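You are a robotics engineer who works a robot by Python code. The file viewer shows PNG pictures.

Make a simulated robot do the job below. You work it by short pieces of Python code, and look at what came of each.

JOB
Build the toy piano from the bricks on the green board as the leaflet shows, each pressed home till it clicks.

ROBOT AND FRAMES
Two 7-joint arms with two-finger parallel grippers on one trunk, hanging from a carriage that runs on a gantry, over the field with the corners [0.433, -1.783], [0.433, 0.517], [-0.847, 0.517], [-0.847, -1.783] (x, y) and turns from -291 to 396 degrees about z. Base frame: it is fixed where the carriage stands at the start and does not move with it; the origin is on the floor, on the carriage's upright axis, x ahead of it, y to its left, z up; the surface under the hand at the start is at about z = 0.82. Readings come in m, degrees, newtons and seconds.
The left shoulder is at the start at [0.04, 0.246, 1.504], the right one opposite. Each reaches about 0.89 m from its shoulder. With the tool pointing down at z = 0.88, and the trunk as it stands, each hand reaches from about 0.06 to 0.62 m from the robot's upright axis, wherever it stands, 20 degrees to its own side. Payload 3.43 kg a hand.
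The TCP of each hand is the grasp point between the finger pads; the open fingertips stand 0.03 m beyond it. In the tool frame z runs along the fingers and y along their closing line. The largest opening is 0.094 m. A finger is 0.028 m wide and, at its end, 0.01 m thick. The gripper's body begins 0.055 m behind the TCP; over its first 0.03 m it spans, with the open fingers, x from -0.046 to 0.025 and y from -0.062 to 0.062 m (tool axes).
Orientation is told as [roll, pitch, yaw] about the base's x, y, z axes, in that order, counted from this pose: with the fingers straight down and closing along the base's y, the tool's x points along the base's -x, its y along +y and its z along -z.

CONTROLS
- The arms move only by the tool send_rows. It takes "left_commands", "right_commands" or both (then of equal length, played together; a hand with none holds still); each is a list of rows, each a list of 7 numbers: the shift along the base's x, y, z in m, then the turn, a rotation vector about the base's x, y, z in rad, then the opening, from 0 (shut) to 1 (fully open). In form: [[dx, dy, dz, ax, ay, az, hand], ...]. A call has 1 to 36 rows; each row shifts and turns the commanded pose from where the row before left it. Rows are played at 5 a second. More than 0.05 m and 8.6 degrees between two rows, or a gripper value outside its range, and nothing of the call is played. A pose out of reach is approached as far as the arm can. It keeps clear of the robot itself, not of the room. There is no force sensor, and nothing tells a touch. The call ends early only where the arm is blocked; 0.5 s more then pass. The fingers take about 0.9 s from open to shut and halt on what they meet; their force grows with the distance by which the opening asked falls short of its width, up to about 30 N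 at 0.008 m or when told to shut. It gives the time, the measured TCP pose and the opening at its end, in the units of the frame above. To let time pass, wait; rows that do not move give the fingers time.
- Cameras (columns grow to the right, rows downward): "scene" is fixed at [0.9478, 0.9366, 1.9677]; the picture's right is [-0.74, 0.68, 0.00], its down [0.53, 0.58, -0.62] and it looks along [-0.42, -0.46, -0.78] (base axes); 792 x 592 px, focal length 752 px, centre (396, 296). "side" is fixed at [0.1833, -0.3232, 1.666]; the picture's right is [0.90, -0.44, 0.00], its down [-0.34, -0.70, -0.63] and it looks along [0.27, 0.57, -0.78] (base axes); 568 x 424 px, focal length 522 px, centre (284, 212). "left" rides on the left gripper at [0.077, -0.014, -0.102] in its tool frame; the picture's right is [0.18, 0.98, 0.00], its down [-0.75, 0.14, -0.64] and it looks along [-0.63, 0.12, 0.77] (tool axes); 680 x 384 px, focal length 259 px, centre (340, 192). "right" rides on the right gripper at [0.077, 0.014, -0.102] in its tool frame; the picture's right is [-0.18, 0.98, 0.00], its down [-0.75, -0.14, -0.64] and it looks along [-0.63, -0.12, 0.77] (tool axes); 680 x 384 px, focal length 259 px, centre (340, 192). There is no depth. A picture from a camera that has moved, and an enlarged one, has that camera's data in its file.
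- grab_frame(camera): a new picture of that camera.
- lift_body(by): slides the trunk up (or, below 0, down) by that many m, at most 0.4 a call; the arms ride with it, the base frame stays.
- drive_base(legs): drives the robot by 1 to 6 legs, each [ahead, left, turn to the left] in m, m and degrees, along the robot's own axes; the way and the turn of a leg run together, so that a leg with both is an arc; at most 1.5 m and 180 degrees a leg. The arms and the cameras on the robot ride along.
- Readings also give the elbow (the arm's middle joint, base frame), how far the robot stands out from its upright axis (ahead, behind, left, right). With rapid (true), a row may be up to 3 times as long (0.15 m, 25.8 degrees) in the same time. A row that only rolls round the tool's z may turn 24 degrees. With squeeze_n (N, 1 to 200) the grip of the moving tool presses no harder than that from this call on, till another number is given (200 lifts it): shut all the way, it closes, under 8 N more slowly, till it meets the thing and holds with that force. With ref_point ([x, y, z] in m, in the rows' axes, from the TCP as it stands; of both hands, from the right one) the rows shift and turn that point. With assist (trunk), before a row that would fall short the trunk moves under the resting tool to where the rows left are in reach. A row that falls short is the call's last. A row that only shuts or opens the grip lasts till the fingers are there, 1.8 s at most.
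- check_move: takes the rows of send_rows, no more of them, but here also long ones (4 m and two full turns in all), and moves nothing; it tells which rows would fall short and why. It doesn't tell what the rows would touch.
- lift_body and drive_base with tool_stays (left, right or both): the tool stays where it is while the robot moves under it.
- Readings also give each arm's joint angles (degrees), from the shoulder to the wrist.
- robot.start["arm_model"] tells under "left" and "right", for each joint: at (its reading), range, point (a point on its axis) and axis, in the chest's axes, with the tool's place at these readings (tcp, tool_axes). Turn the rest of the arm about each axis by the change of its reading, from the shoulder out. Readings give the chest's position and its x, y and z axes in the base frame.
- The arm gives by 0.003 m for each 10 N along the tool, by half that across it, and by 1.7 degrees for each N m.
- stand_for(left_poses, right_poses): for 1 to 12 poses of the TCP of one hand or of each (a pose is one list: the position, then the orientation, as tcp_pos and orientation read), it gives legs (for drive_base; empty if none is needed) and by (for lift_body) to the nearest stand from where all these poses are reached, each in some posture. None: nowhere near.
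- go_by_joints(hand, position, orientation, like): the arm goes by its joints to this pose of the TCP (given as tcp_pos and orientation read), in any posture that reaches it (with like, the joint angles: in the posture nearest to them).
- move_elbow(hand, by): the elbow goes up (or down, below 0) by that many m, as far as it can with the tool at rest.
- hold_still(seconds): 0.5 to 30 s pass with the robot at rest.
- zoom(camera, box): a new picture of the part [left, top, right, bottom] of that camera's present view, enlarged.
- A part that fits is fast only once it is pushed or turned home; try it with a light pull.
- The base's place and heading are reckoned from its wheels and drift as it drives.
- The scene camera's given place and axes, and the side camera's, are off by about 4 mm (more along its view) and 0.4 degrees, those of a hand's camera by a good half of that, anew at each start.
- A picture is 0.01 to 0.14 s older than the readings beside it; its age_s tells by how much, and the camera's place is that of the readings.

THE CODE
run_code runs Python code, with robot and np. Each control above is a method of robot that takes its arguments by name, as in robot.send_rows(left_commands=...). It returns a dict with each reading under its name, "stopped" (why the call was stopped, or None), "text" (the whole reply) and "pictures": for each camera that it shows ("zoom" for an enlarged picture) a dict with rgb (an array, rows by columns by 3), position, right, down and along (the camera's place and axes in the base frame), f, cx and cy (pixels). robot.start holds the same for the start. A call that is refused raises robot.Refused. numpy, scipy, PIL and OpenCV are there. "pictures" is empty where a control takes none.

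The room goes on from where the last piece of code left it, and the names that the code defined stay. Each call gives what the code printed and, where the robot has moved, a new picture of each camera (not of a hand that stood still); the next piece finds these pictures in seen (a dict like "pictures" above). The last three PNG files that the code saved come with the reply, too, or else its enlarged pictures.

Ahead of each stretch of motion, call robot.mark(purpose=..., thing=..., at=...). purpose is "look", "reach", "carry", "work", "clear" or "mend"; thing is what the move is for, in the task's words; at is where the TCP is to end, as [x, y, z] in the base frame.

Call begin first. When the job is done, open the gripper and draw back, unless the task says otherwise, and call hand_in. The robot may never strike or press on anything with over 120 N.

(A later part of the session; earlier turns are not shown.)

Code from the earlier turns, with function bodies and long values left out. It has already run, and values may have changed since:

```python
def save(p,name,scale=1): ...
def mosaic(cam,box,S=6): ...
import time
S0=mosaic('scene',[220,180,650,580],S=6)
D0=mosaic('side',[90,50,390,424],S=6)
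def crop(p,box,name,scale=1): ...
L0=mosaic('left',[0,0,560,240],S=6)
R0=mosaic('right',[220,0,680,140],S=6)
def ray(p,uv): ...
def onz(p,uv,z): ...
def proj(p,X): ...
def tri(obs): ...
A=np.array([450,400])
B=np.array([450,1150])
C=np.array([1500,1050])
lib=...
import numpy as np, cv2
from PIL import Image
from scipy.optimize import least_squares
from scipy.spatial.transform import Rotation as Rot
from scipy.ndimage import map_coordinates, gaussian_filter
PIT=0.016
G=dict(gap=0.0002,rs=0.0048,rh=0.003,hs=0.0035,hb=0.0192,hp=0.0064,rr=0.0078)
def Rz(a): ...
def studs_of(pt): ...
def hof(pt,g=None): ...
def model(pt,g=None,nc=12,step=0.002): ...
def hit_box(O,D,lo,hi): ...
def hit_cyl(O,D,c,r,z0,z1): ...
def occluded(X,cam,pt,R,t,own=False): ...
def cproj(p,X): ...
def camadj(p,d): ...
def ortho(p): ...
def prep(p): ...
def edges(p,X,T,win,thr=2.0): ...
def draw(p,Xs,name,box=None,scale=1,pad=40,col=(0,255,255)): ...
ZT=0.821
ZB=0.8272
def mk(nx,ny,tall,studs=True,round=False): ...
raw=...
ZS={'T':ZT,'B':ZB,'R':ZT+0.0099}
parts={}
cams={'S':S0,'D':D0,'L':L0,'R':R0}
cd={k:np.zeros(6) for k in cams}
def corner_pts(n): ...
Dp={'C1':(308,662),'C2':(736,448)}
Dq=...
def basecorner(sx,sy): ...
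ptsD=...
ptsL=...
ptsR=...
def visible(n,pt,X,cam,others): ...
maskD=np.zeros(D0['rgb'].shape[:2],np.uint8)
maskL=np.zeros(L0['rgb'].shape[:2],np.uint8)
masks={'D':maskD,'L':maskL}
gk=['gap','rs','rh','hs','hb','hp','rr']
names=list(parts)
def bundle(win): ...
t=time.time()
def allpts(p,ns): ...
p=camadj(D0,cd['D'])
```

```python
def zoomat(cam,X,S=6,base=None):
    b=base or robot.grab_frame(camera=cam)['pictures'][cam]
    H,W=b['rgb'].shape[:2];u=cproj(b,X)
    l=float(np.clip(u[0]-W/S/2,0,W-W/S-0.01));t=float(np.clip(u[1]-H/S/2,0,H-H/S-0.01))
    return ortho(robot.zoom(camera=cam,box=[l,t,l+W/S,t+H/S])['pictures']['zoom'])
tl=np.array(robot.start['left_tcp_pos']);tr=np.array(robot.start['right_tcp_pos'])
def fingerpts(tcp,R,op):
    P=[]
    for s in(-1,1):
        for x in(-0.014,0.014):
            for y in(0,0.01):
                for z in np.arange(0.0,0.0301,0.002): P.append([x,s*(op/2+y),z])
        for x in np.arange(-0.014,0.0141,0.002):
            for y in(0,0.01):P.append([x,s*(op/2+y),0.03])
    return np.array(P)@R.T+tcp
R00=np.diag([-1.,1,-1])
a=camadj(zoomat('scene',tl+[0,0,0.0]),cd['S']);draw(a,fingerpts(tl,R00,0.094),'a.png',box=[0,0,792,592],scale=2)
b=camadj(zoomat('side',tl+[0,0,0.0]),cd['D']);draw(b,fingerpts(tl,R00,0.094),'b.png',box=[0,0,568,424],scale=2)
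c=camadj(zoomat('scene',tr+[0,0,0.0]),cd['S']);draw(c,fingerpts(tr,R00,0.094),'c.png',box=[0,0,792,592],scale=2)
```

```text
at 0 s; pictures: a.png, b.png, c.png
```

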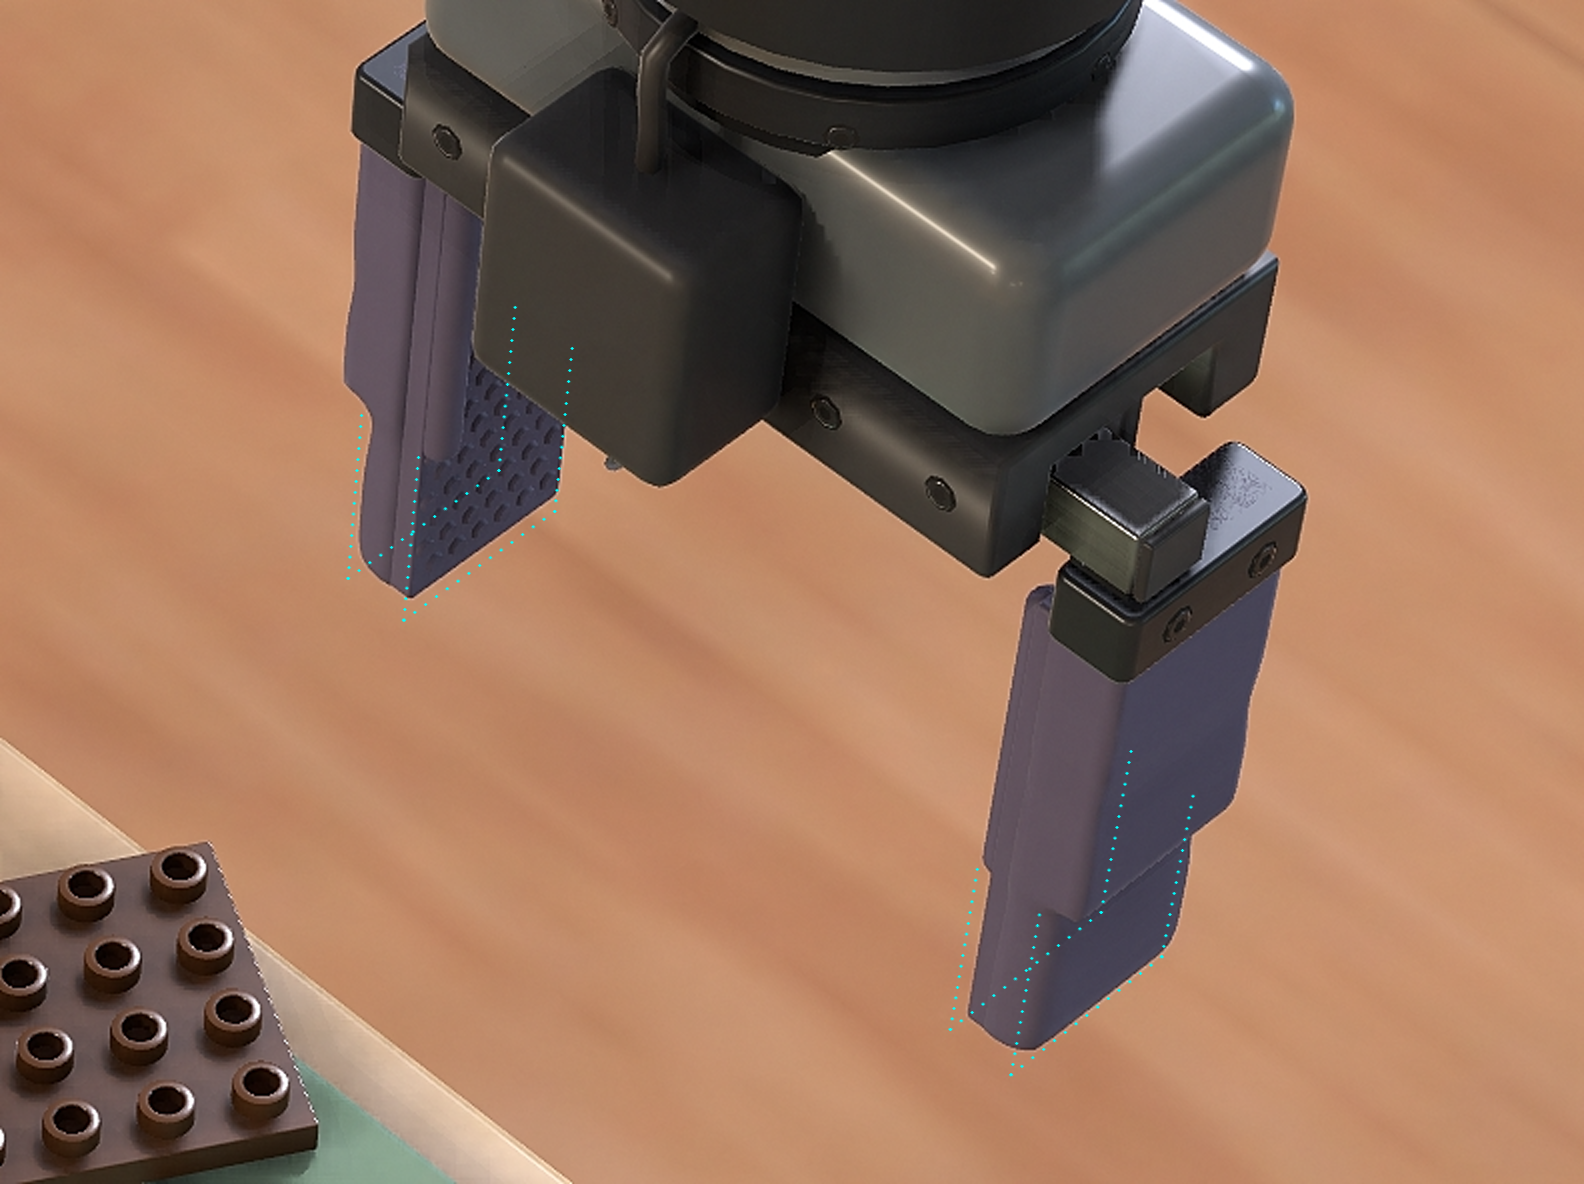

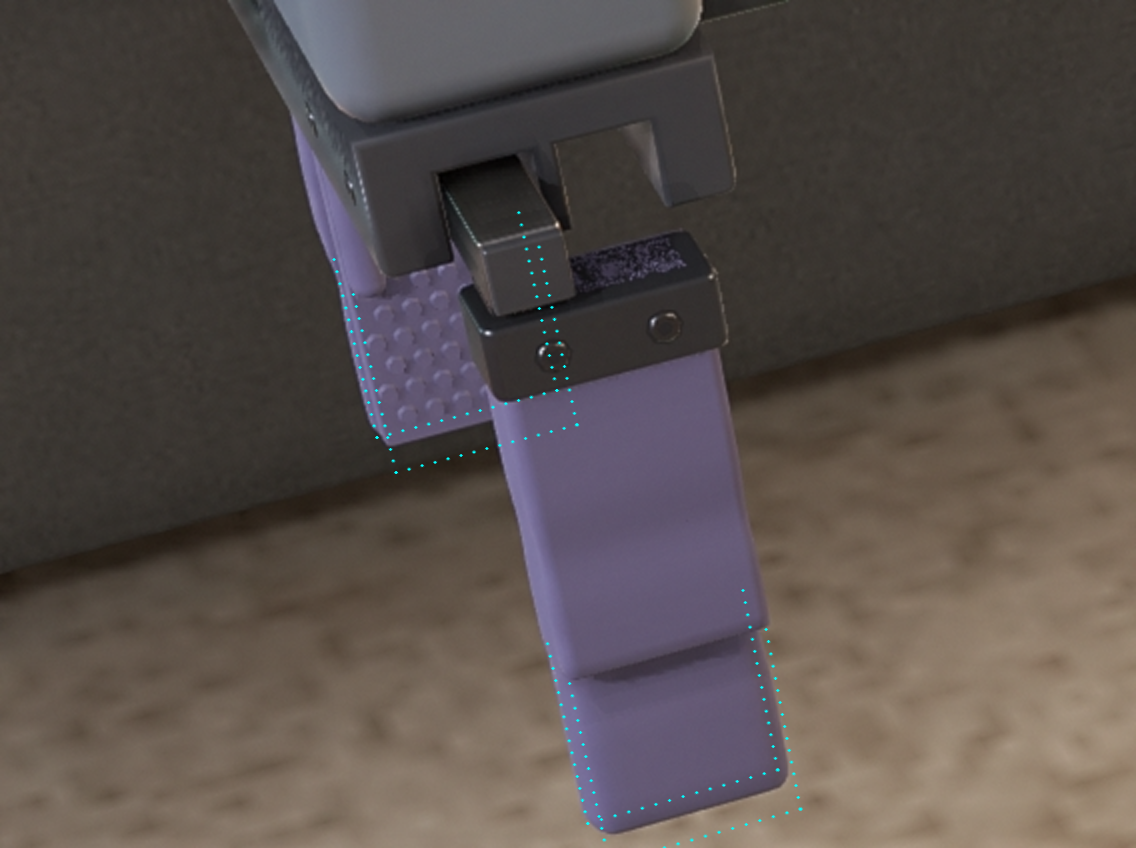

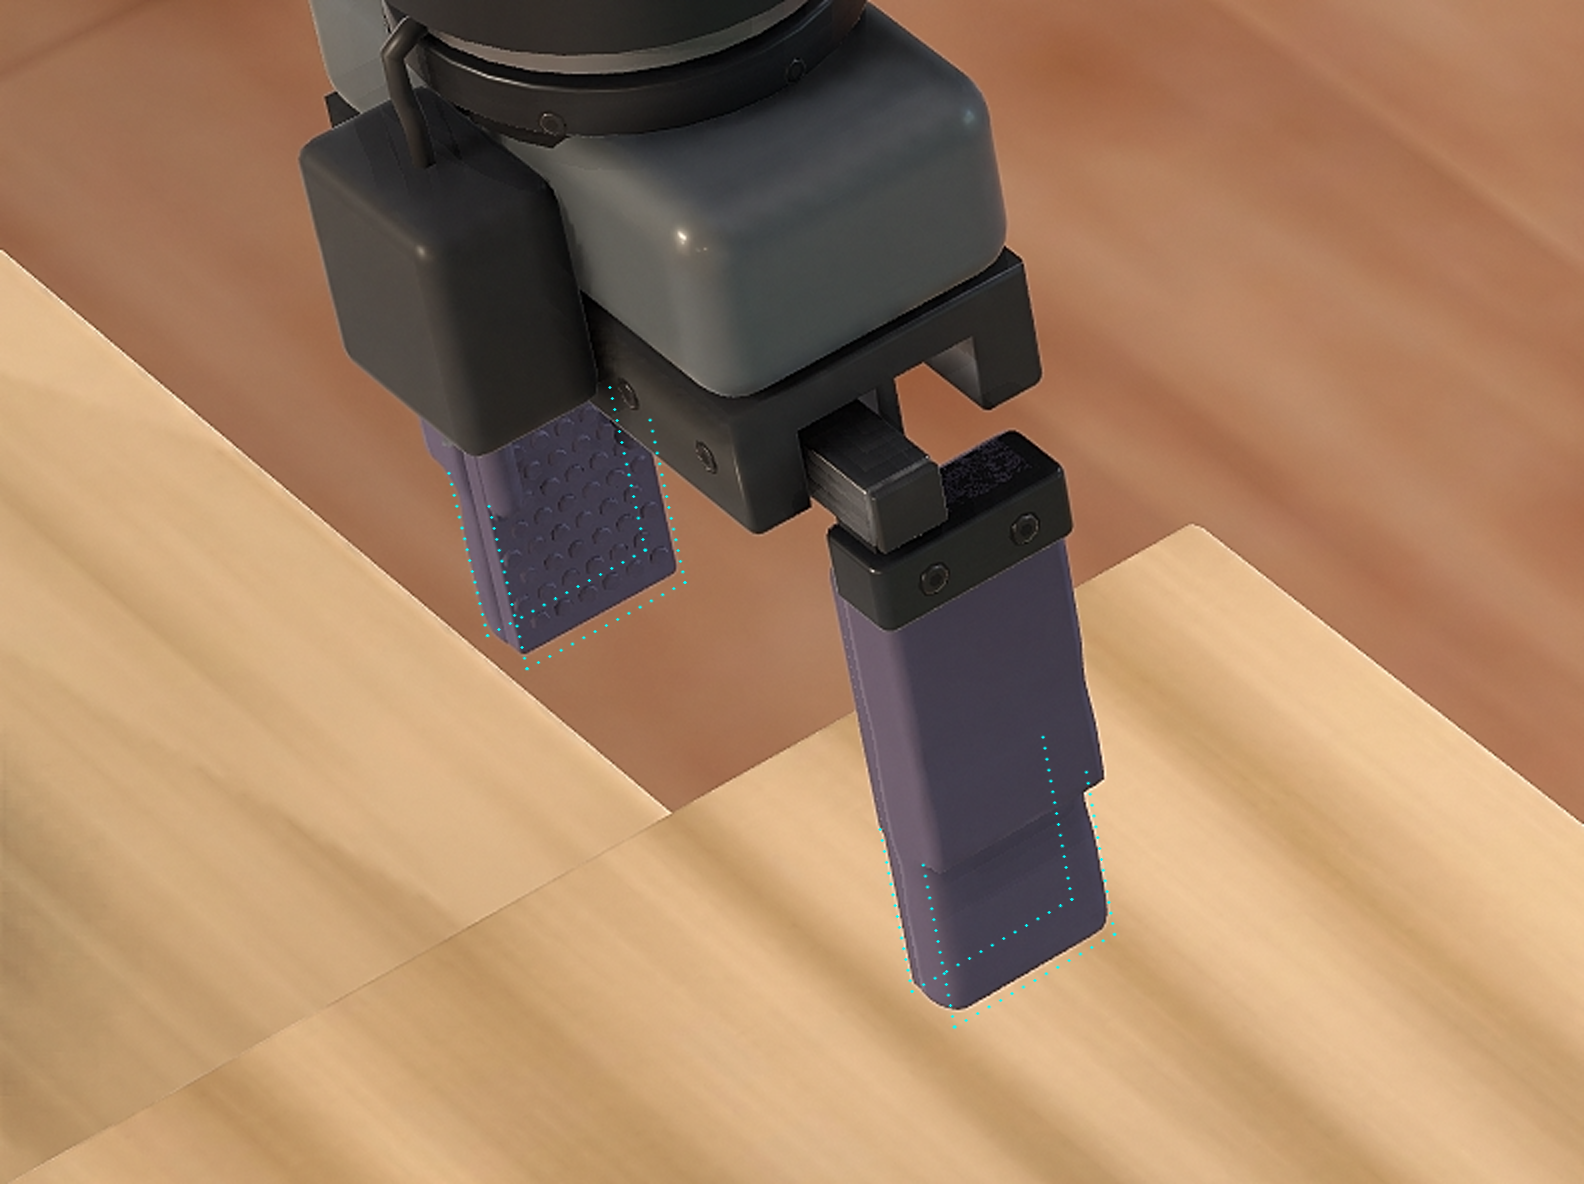

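```python
FL=ortho(mosaic('left',[190,90,520,260],S=6));FR=ortho(mosaic('right',[190,90,520,260],S=6))
def nomcam(hand):
    s=-1 if hand=='left' else 1
    return dict(position=np.array([0.077,0.014*s,-0.102]),right=np.array([-0.1851*s,0.9827,0]),down=np.array([-0.7539,-0.1418*s,-0.6415]),along=np.array([-0.6303,-0.119*s,0.7671]))
def intool(p,hand,d=None):
    q=dict(p);q.update(ortho(nomcam(hand)))
    return camadj(q,d) if d is not None else q
draw(intool(FL,'left'),fingerpts(np.zeros(3),np.eye(3),0.094),'a.png',box=[0,0,1980,800])
draw(intool(FR,'right'),fingerpts(np.zeros(3),np.eye(3),0.094),'b.png',box=[0,0,1980,800])
```

```text
at 0 s; pictures: a.png, b.png
```

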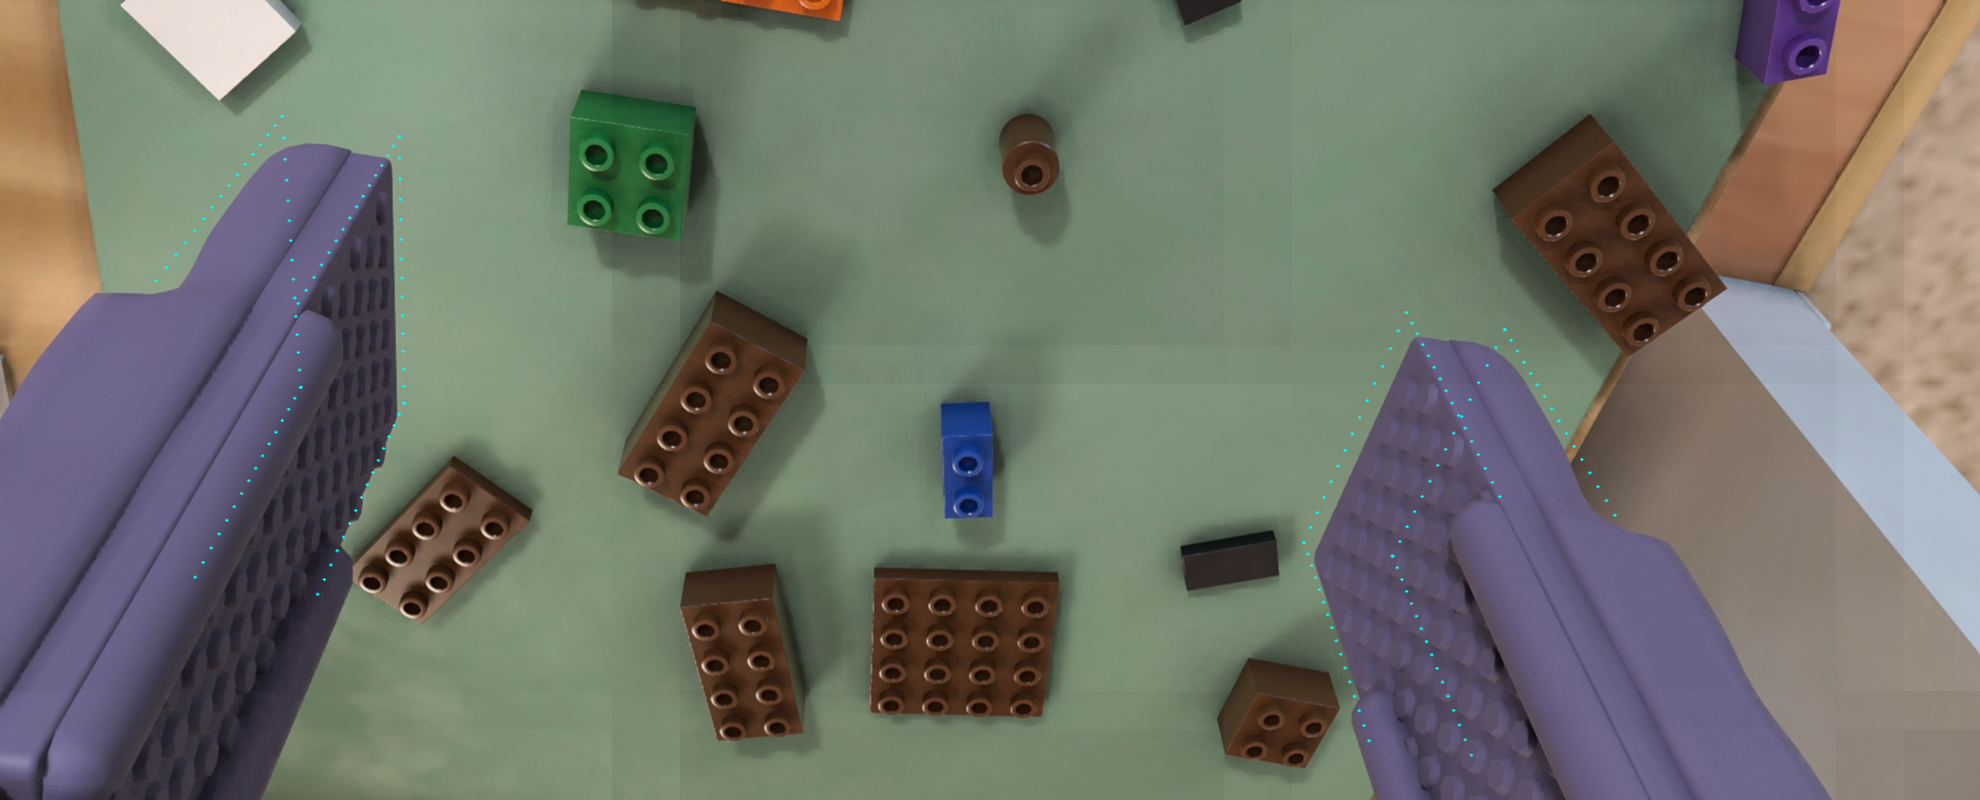

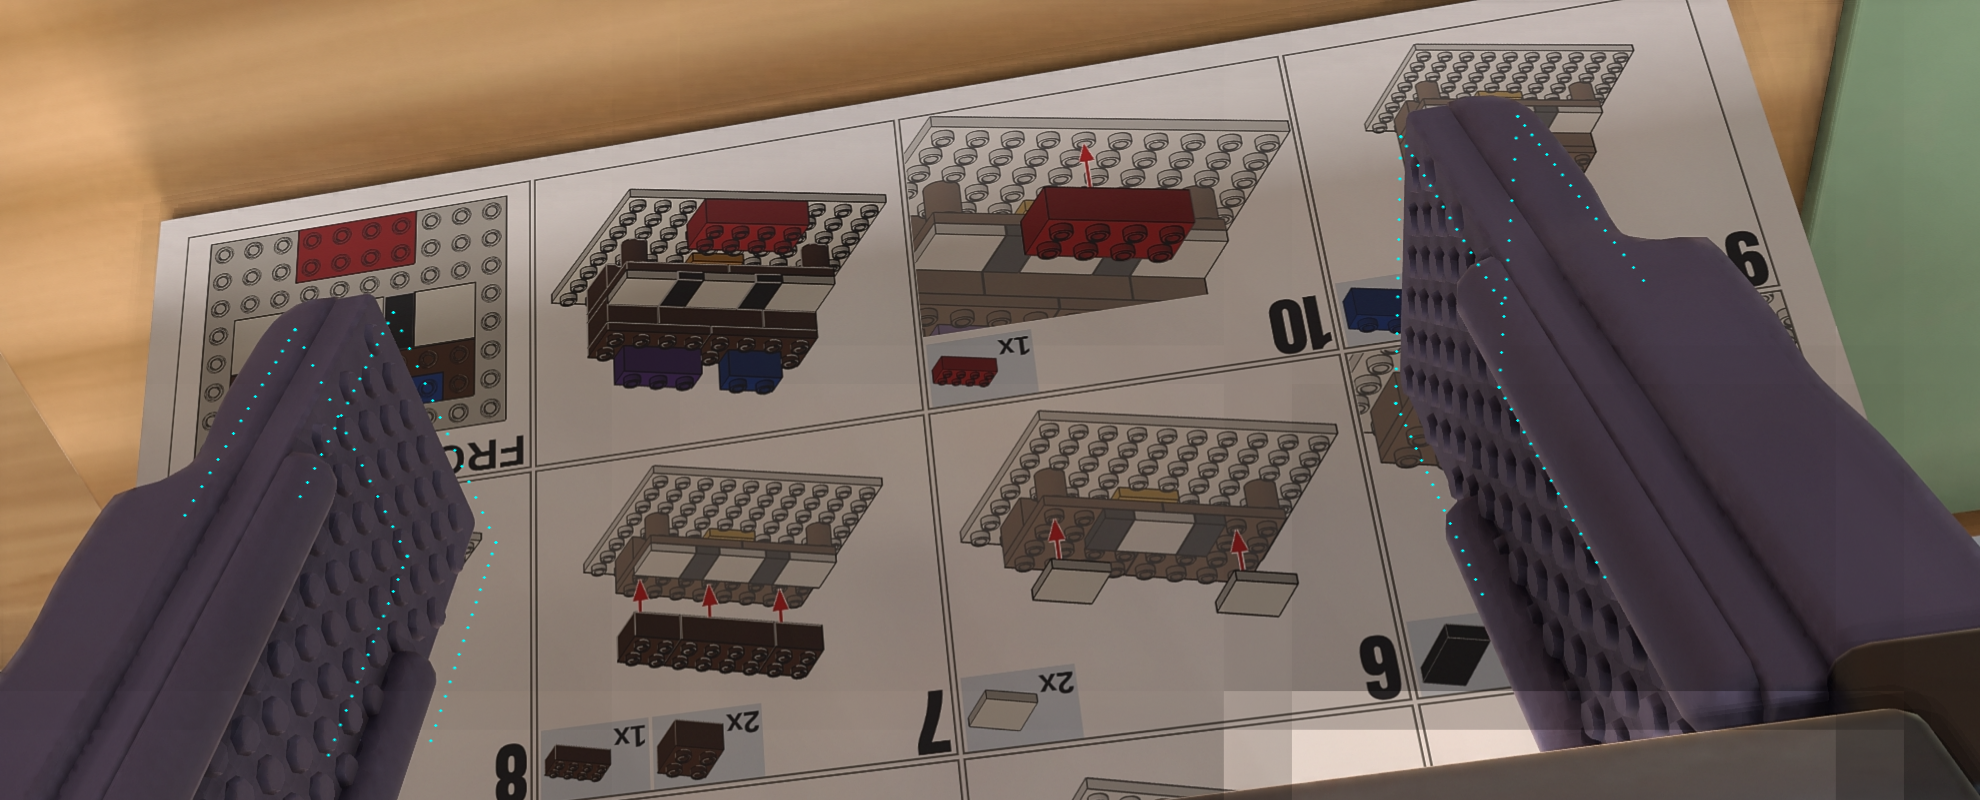

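```python
FLw=camadj(FL,cd['L']);FRw=camadj(FR,cd['R'])
h=lambda u:(np.array(u)+0.5)/2-0.5
for o in ([(a,h((560,493))),(FLw,(391,157))],[(a,h((411,598))),(FLw,(398,415))],[(b,h((388,447))),(FLw,(1417,335))],[(c,h((678,572))),(FRw,(372,292))],[(c,h((524,655))),(FRw,(476,522))]):
    print(tri(o))
print(FLw['position'],FRw['position'],tl,tr)
def montage(ims,name,cols=2):
    H=max(i.shape[0] for i in ims);W=max(i.shape[1] for i in ims);rows=(len(ims)+cols-1)//cols
    M=np.zeros((rows*H,cols*W,3),np.uint8)
    for k,i in enumerate(ims):M[k//cols*H:k//cols*H+i.shape[0],k%cols*W:k%cols*W+i.shape[1]]=i
    Image.fromarray(M).save(name)
def patch(p,u,r=30,s=6):
    im=p['rgb'][int(u[1])-r:int(u[1])+r,int(u[0])-r:int(u[0])+r]
    im=cv2.resize(im,None,fx=s,fy=s,interpolation=cv2.INTER_CUBIC)
    cv2.drawMarker(im,(int((r+0.5+u[0]%1)*s),int((r+0.5+u[1]%1)*s)),(0,255,255),cv2.MARKER_CROSS,10);return im
montage([patch(FL,u) for u in [(391,157),(398,415),(1417,335),(1313,557)]]+[patch(FR,u) for u in [(372,292),(476,522),(1408,108),(1400,372)]]+[patch(a,h((560,493))),patch(a,h((411,598))),patch(b,h((388,447))),patch(c,h((524,655)))],'a.png',4)
```

```text
(array([0.3155, 0.4224, 1.1199]), [np.float64(0.0001713229174859494), np.float64(0.00017132291748601035)])
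(array([0.3428, 0.4223, 1.1199]), [np.float64(2.5779390735808653e-05), np.float64(2.577939073587393e-05)])
(array([0.3159, 0.5182, 1.1194]), [np.float64(0.00011005454601445182), np.float64(0.00011005454601430441)])
(array([ 0.4484, -0.0143,  1.1017]), [np.float64(0.00010009802400799452), np.float64(0.0001000980240080583)])
(array([ 0.4757, -0.0142,  1.1021]), [np.float64(0.00011468764359156425), np.float64(0.00011468764359163013)])
[0.251  0.4551 1.2505] [0.3873 0.0477 1.2337] [0.3297 0.4691 1.1463] [0.4619 0.0333 1.1299]
at 0 s; pictures: a.png
```

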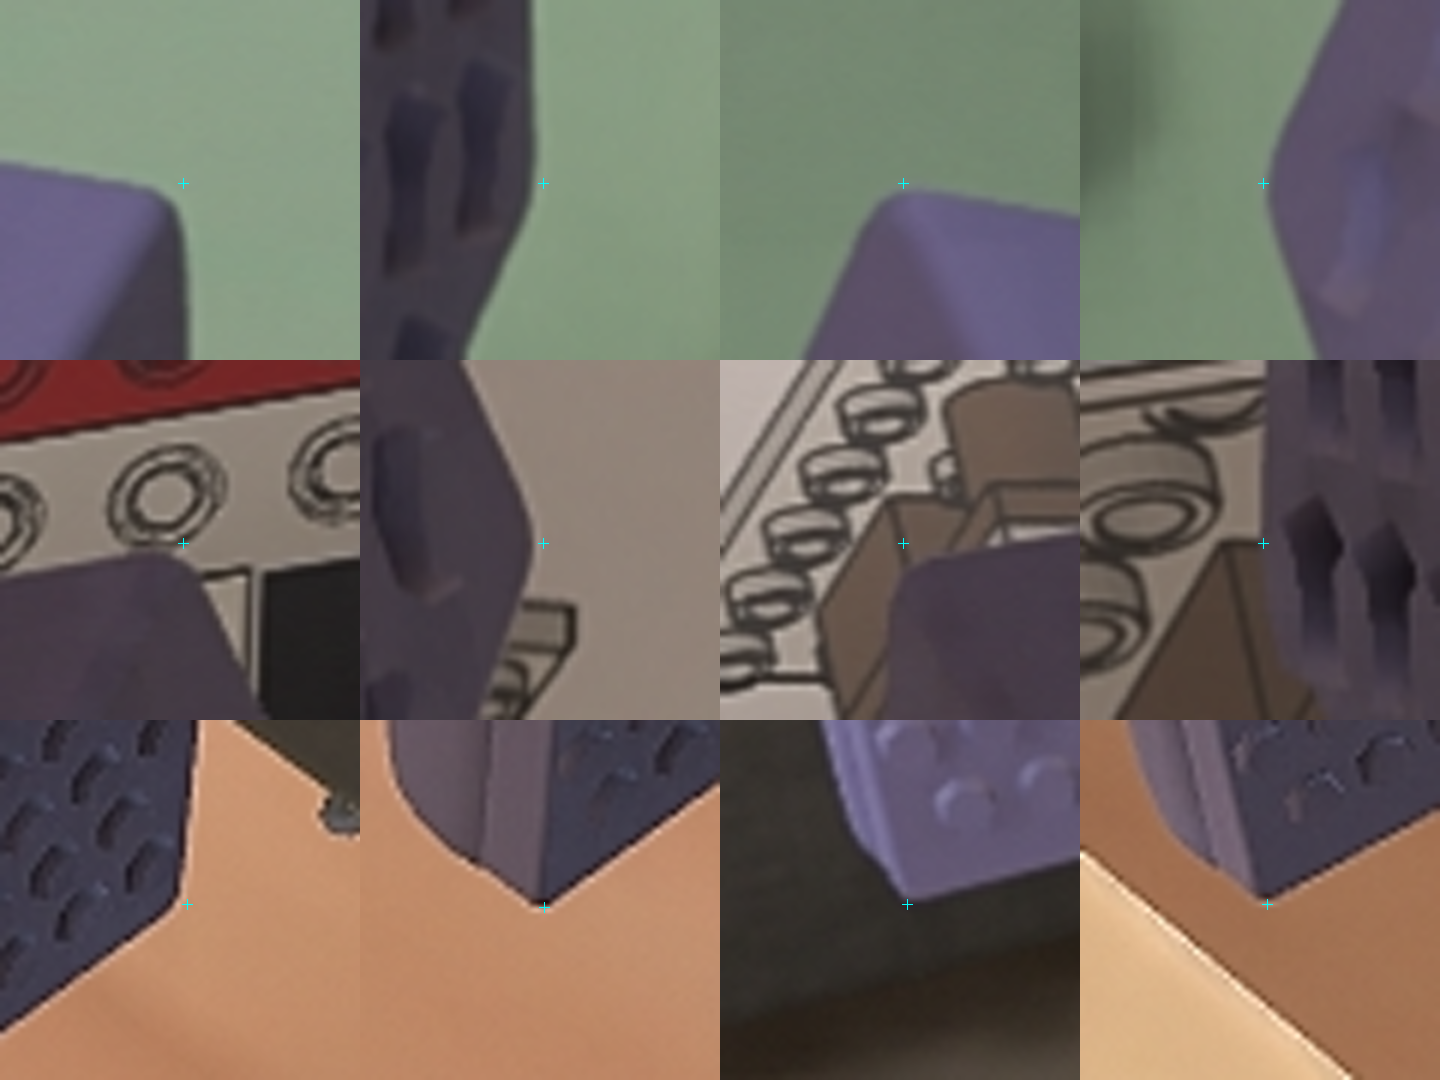

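```python
Sb=camadj(ortho(robot.grab_frame(camera='scene')['pictures']['scene']),cd['S'])
Db=camadj(ortho(robot.grab_frame(camera='side')['pictures']['side']),cd['D'])
save(Sb,'a.png',2);save(Db,'b.png',2.5)
for u in [(291,346),(204,406),(88,271),(217,423),(626,411),(276,139),(63,259)]:print(u,onz(Sb,u,0.822))
```

```text
(291, 346) [0.5507 0.2227 0.822 ]
(204, 406) [0.7403 0.2195 0.822 ]
(88, 271) [ 0.7354 -0.199   0.822 ]
(217, 423) [0.7429 0.2629 0.822 ]
(626, 411) [0.2102 0.7278 0.822 ]
(276, 139) [ 0.2137 -0.2654  0.822 ]
(63, 259) [ 0.7567 -0.2627  0.822 ]
at 0 s; pictures: a.png, b.png
```

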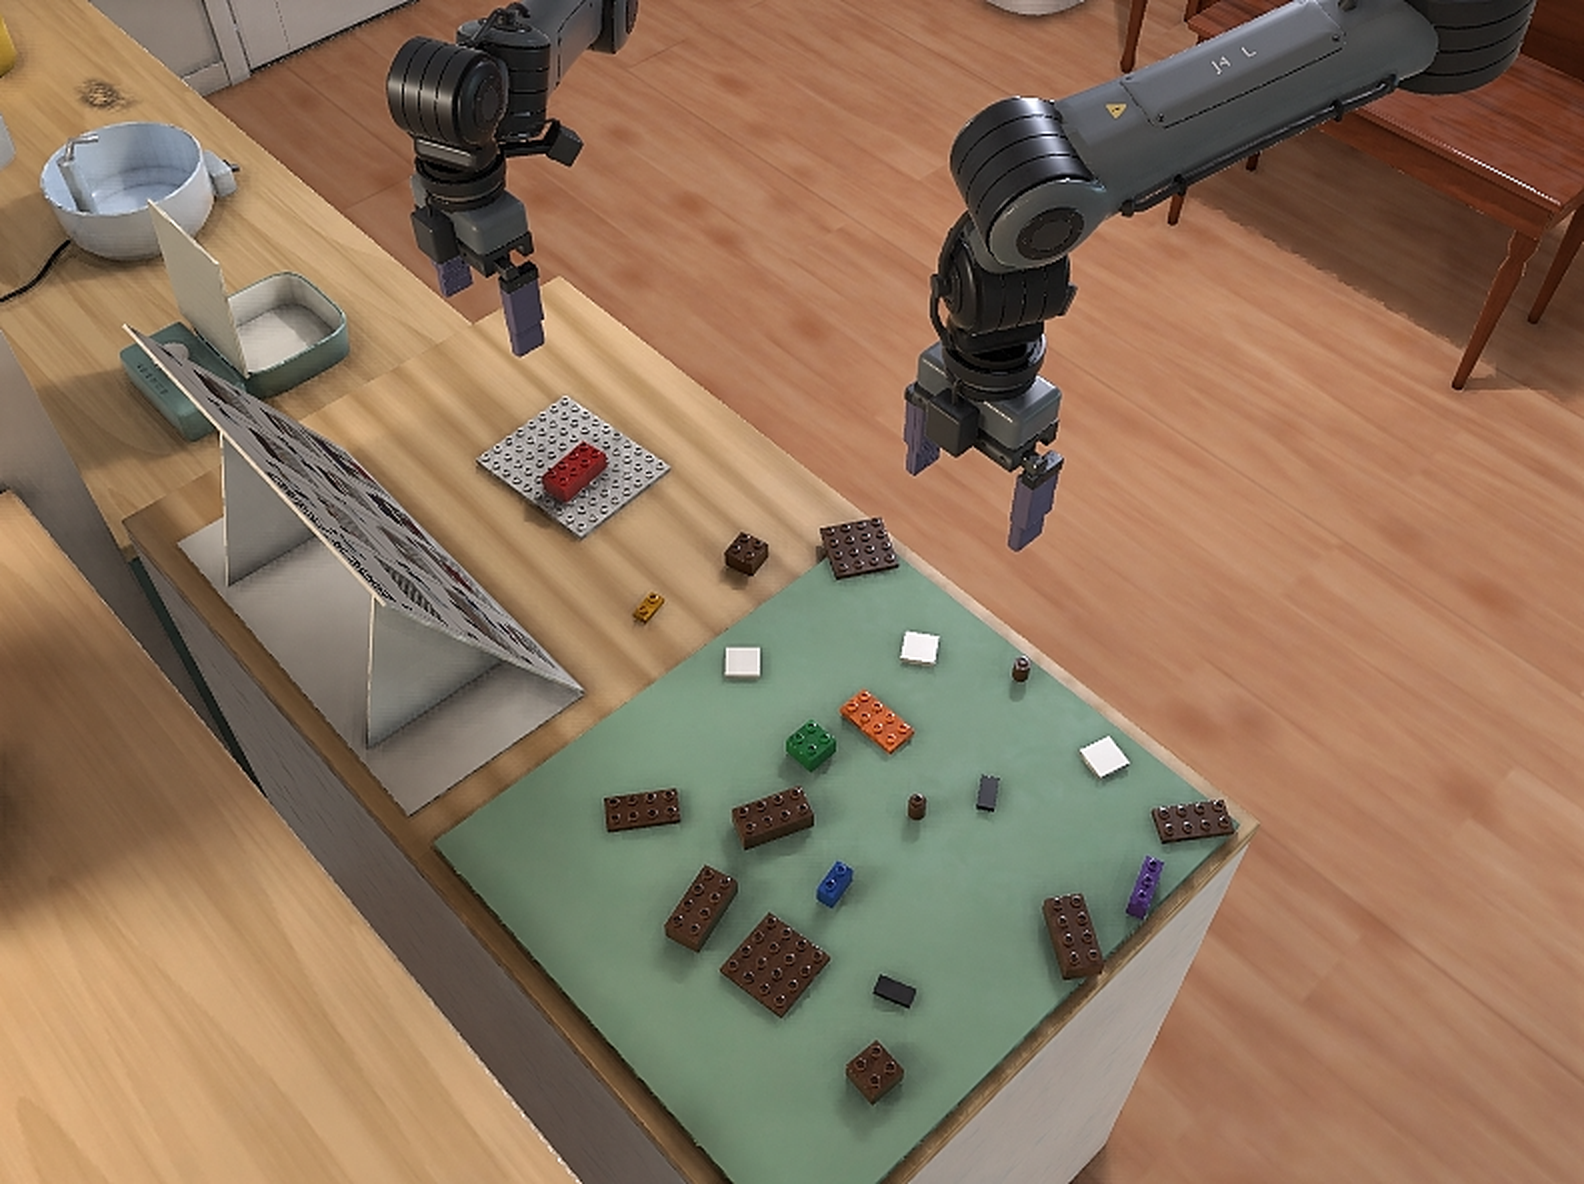

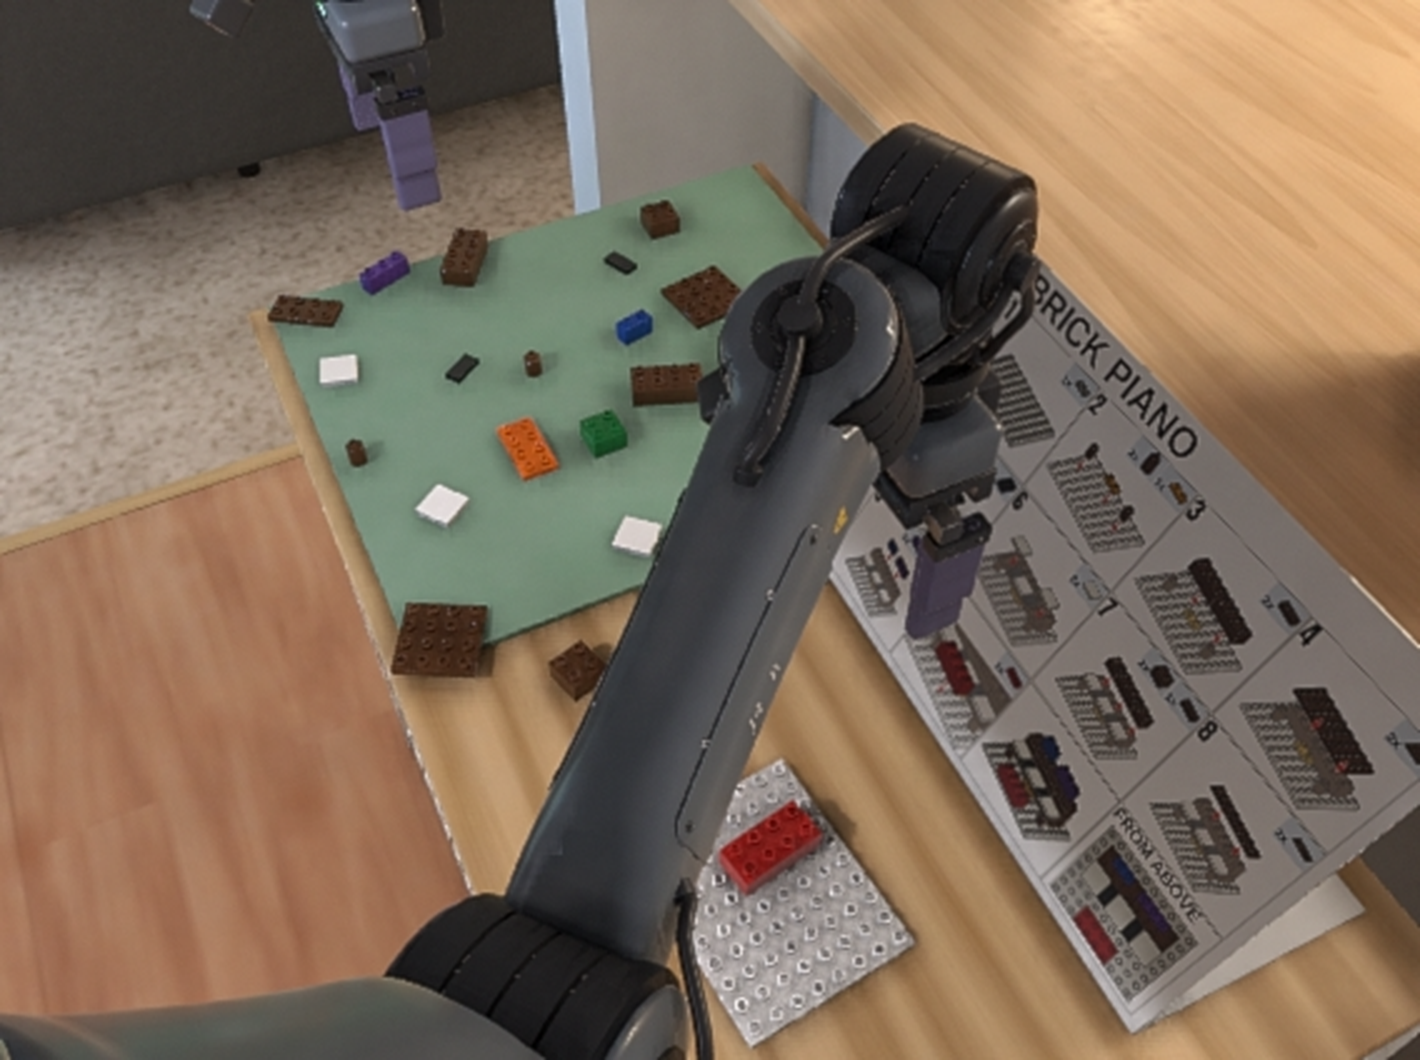

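```python
def plane(p,u1,u2):
    n=np.cross(ray(p,u1),ray(p,u2));n/=np.linalg.norm(n);return n,n@p['position']
n1,d1=plane(Sb,(5,245),(289,592));n2,d2=plane(Db,(292,0),(568,256))
for y in(0,0.3,0.6):
    xz=np.linalg.solve([[n1[0],n1[2]],[n2[0],n2[2]]],[d1-n1[1]*y,d2-n2[1]*y]);print('counter',y,xz)
d=ray(Sb,(191.5,300));print('leaflet top',Sb['position']+d*(0.221-Sb['position'][1])/d[1])
AM=robot.start['arm_model']
def fk(hand,q,allp=False):
    m=AM[hand];R=np.eye(3);t=np.zeros(3);pts=[];axs=[]
    for i in range(7):
        ax=np.array(m['axis'][i]);ax=ax/np.linalg.norm(ax);p=np.array(m['point'][i])
        pts.append(R@p+t);axs.append(R@ax)
        Ri=Rot.from_rotvec(ax*np.radians(q[i]-m['at'][i])).as_matrix()
        t=R@(p-Ri@p)+t;R=R@Ri
    tcp=R@np.array(m['tcp'])+t;Rt=R@np.array(m['tool_axes']).T
    return (tcp,Rt,np.array(pts),np.array(axs)) if allp else (tcp,Rt)
def Rtool(psi): return Rz(np.radians(psi))@np.diag([-1.,1,-1])
def ik(hand,pos,Rt,q0,stand,wq=0.0005):
    # stand: x,y,heading,chest z
    Rb=Rz(np.radians(stand[2]));p=Rb.T@(np.array(pos)-[stand[0],stand[1],stand[3]]);Rg=Rb.T@Rt
    rg=np.array(AM[hand]['range']);mid=rg.mean(1);half=(rg[:,1]-rg[:,0])/2
    def f(q):
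        t,R=fk(hand,q);return np.r_[(t-p)*10,Rot.from_matrix(R@Rg.T).as_rotvec(),0.01*((q-mid)/half)**5,wq*(q-q0)/57]
    r=least_squares(f,np.clip(q0,rg[:,0]+1,rg[:,1]-1),bounds=(rg[:,0],rg[:,1]),max_nfev=60)
    return r.x,np.linalg.norm(r.fun[:6]),np.min(half-np.abs(r.x-mid))
BYAW=np.degrees(parts['Base']['yaw']);PSI0=BYAW-180
def wrapc(a,c,per): return c+(a-c+per/2)%per-per/2
plan=[]
for n in ['C1','C2','Y','B24a','B24b','B24c','P44a','P44b','W1','W2','W3','K1','K2','B22a','B22b','P24a','P24b','Bl','Pu']:
    pt=parts[n];yw=np.degrees(pt['yaw'])
    if pt['round']:psi=PSI0
    elif n in('K1','K2'):psi=wrapc(yw-90,PSI0,180)
    elif pt['nx']==pt['ny']:psi=wrapc(yw,PSI0,90)
    else:psi=wrapc(yw,PSI0,180)
    plan.append((n,pt['t']+[0,0,0.032],psi))
print([(n,round(p)) for n,_,p in plan])
poses=[(p,ps) for n,p,ps in plan]+[(parts['Base']['t']+[0.02,dy,z],PSI0) for dy in(-0.06,0.06) for z in(0.04,0.14)]
q0=np.array(AM['left']['at'])
for stand in [(0,0,0,1.504),(0.1,0.1,0,1.38),(0.05,0.15,-25,1.38),(0.05,0.15,-25,1.45),(0.1,0.15,-20,1.45),(0.1,0.15,-20,1.35),(0.0,0.2,-35,1.35)]:
    out=[ik('left',p,Rtool(ps),q0,stand) for p,ps in poses]
    print(stand,[ (round(o[2]) if o[1]<0.003 else 'X') for o in out])
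```

```text
counter 0 [0.8372 0.927 ]
counter 0.3 [0.8359 0.9122]
counter 0.6 [0.8345 0.8975]
leaflet top [0.6998 0.221  1.0877]
[('C1', -85), ('C2', -85), ('Y', -164), ('B24a', -21), ('B24b', -162), ('B24c', -123), ('P44a', -119), ('P44b', -81), ('W1', -43), ('W2', -54), ('W3', -105), ('K1', -157), ('K2', -55), ('B22a', -74), ('B22b', -93), ('P24a', -34), ('P24b', -35), ('Bl', -167), ('Pu', -159)]
(0, 0, 0, 1.504) [47, 34, 30, 23, 'X', 'X', 41, 'X', 29, 39, 37, 'X', 32, 32, 'X', 'X', 32, 'X', 'X', 14, 15, 26, 20]
(0.1, 0.1, 0, 1.38) [18, 29, 21, 23, 23, 33, 16, 19, 22, 18, 30, 26, 35, 19, 20, 17, 43, 24, 45, 5, 2, 18, 19]
(0.05, 0.15, -25, 1.38) [15, 31, 23, 32, 28, 47, 14, 30, 26, 13, 26, 41, 27, 21, 33, 23, 39, 39, 45, 16, 19, 20, 20]
(0.05, 0.15, -25, 1.45) [28, 43, 27, 34, 31, 60, 26, 31, 32, 26, 38, 44, 39, 28, 34, 28, 49, 43, 54, 19, 18, 21, 19]
(0.1, 0.15, -20, 1.45) [26, 39, 26, 35, 33, 57, 26, 28, 31, 24, 36, 41, 36, 25, 36, 28, 48, 40, 53, 14, 13, 20, 19]
(0.1, 0.15, -20, 1.35) [8, 22, 20, 28, 25, 40, 8, 28, 19, 6, 19, 39, 19, 17, 31, 22, 32, 35, 37, 13, 13, 19, 20]
(0.0, 0.2, -35, 1.35) [9, 26, 22, 32, 27, 41, 10, 33, 24, 9, 20, 49, 22, 20, 38, 22, 32, 43, 38, 18, 19, 21, 19]
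at 0 s; pictures: none, as the robot has not moved
```

```python
qr0=np.array(AM['right']['at'])
rp=[(parts['Red']['t']+[0,0,0.036],-80),(parts['Red']['t']+[0,0,0.036],100),(parts['Base']['t']+[-0.048,-0.004,0.04],5.3)]
for stand in [(0.1,0.17,-25,1.504),(0.08,0.2,-30,1.504),(0.06,0.2,-30,1.46),(0.05,0.15,-25,1.45),(0.08,0.15,-30,1.48),(0.12,0.12,-20,1.504)]:
    out=[ik('left',p,Rtool(ps),q0,stand) for p,ps in poses]
    print(stand,[ (round(o[2]) if o[1]<0.003 else 'X') for o in out],'min J4',round(min(o[0][3] for o in out)))
    print('   plate',out[-2][0].round(), 'right',[(ik('right',p,Rtool(ps),qr0,stand)[0].round()) for p,ps in rp])
print(robot.stand_for(left_poses=[[*map(float,p),0,0,float(ps)] for p,ps in [poses[i] for i in (0,4,6,7,11,14,16,18,19,21)]],right_poses=[[*map(float,rp[0][0]),0,0,-80]]*10)['text'])
```

```text
(0.1, 0.17, -25, 1.504) [37, 47, 32, 41, 37, 58, 36, 35, 39, 35, 46, 52, 45, 40, 42, 33, 47, 51, 52, 13, 11, 25, 20] min J4 45
   plate [ 34.  12. -82.  71. -59. -47.  71.] right [array([ -1.,   1., -38.,  79.,  -2., -78.,  95.]), array([  7.,   6., -42.,  76., -37., -74., -48.]), array([ -9.,   8., -35.,  88.,  -5., -77.,  10.])]
(0.08, 0.2, -30, 1.504) [36, 46, 32, 41, 37, 56, 37, 36, 38, 35, 44, 56, 43, 37, 46, 34, 46, 53, 51, 12, 11, 25, 20] min J4 39
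   plate [ 37.  12. -81.  67. -59. -44.  73.] right [array([  5.,  -2., -37.,  72.,  -8., -77.,  95.]), array([ 14.,   3., -43.,  68., -40., -72., -49.]), array([ -3.,   5., -34.,  83., -10., -77.,   8.])]
(0.06, 0.2, -30, 1.46) [27, 39, 28, 36, 32, 55, 30, 36, 32, 26, 35, 52, 36, 27, 44, 30, 46, 48, 51, 15, 16, 20, 20] min J4 46
   plate [ 49.  14. -94.  75. -64. -34.  90.] right [array([  6.,  -3., -35.,  78.,  -9., -84.,  94.]), array([ 14.,  -0., -36.,  72., -50., -79., -45.]), array([ -2.,   3., -31.,  88., -17., -84.,  13.])]
(0.05, 0.15, -25, 1.45) [28, 43, 27, 34, 31, 60, 26, 31, 32, 26, 38, 44, 39, 28, 34, 28, 49, 43, 54, 19, 18, 21, 19] min J4 40
   plate [ 52.  17. -99.  81. -63. -32.  89.] right [array([  5.,  -3., -38.,  80.,  -8., -86., 101.]), array([ 13.,  -2., -37.,  74., -52., -82., -37.]), array([ -3.,   4., -35.,  91., -12., -86.,  18.])]
(0.08, 0.15, -30, 1.48) [34, 44, 32, 45, 39, 54, 30, 43, 40, 30, 45, 56, 43, 38, 46, 35, 43, 56, 48, 24, 18, 25, 20] min J4 48
   plate [ 45.  20. -96.  82. -59. -37.  89.] right [array([  5.,  -2., -43.,  76., -12., -81., 105.]), array([ 12.,  -0., -46.,  71., -42., -77., -43.]), array([ -5.,   4., -41.,  87.,   2., -81.,   4.])]
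(0.12, 0.12, -20, 1.504) [39, 50, 34, 42, 36, 59, 34, 35, 42, 35, 50, 44, 48, 43, 32, 34, 47, 50, 53, 18, 16, 25, 20] min J4 34
   plate [ 28.  16. -77.  78. -59. -54.  64.] right [array([ -4.,   2., -43.,  83.,   6., -78.,  97.]), array([  4.,   8., -47.,  80., -36., -75., -39.]), array([-13.,   9., -41.,  91.,  10., -76.,   7.])]
legs: [[0.375, 0.075, 0.0]]
by: -0.1
at 0 s; pictures: scene, side
```

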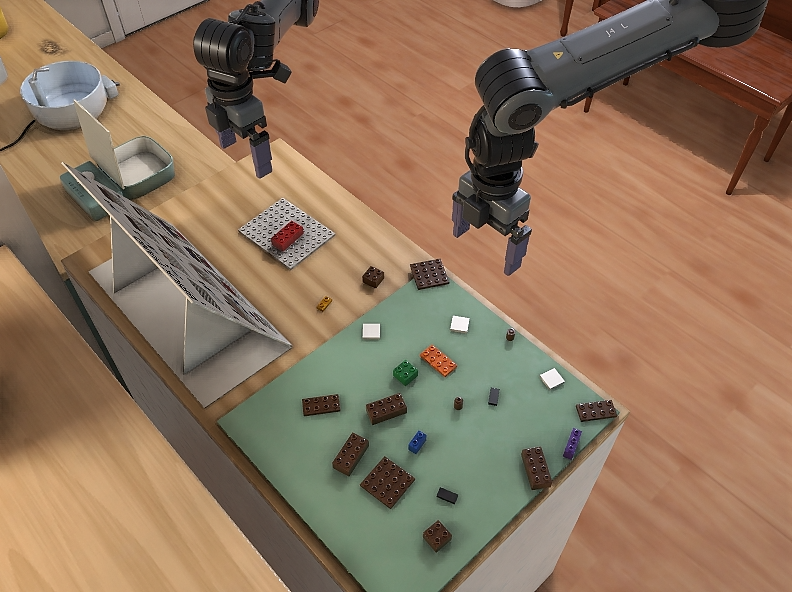

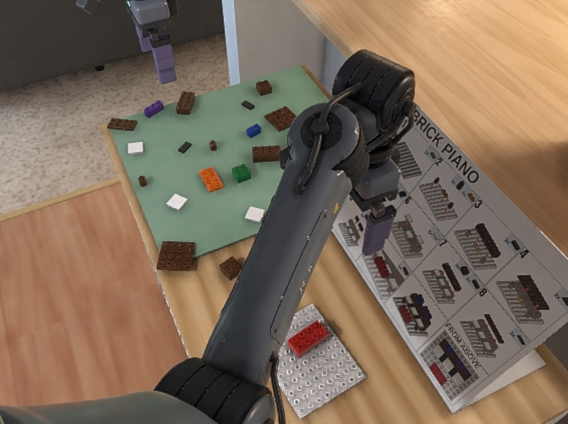

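```python
robot.mark(purpose='reach',thing='red brick lying on the base plate',at=[0.394,0.012,0.869])
r=robot.drive_base(legs=[[0.061,0.163,-30]])
print(r['text'])
```

```text
time_s: 2.7
left_tcp_pos: [0.6231, 0.3807, 1.1469]
left_orientation: [0.0, -0.1, -30.5]
left_opening: 0.0941
left_joint angles: [25.1, 87.1, -40.2, 115.7, -77.6, -8.8, 116.4]
left_elbow: [0.4637, 0.6064, 1.4802]
right_tcp_pos: [0.5152, -0.0632, 1.1295]
right_orientation: [0.1, -0.1, -30.5]
right_opening: 0.0938
right_joint angles: [23.9, -8.1, -41.0, 89.2, 24.0, -114.5, 18.6]
right_elbow: [0.1814, -0.1086, 1.2083]
trunk travel left (down, up): [-0.737, 0.044]
robot x, y, heading: [0.1024, 0.1415, -30.7]
stands out: [0.511, 0.094, 0.653, 0.311]
chest position: [0.1005, 0.1436, 1.5034]
chest axes: [[0.8615, -0.5077, -0.0001], [0.5077, 0.8615, -0.0001], [0.0001, 0.0, 1.0]]
at 3 s; pictures: scene, right, left, side
```

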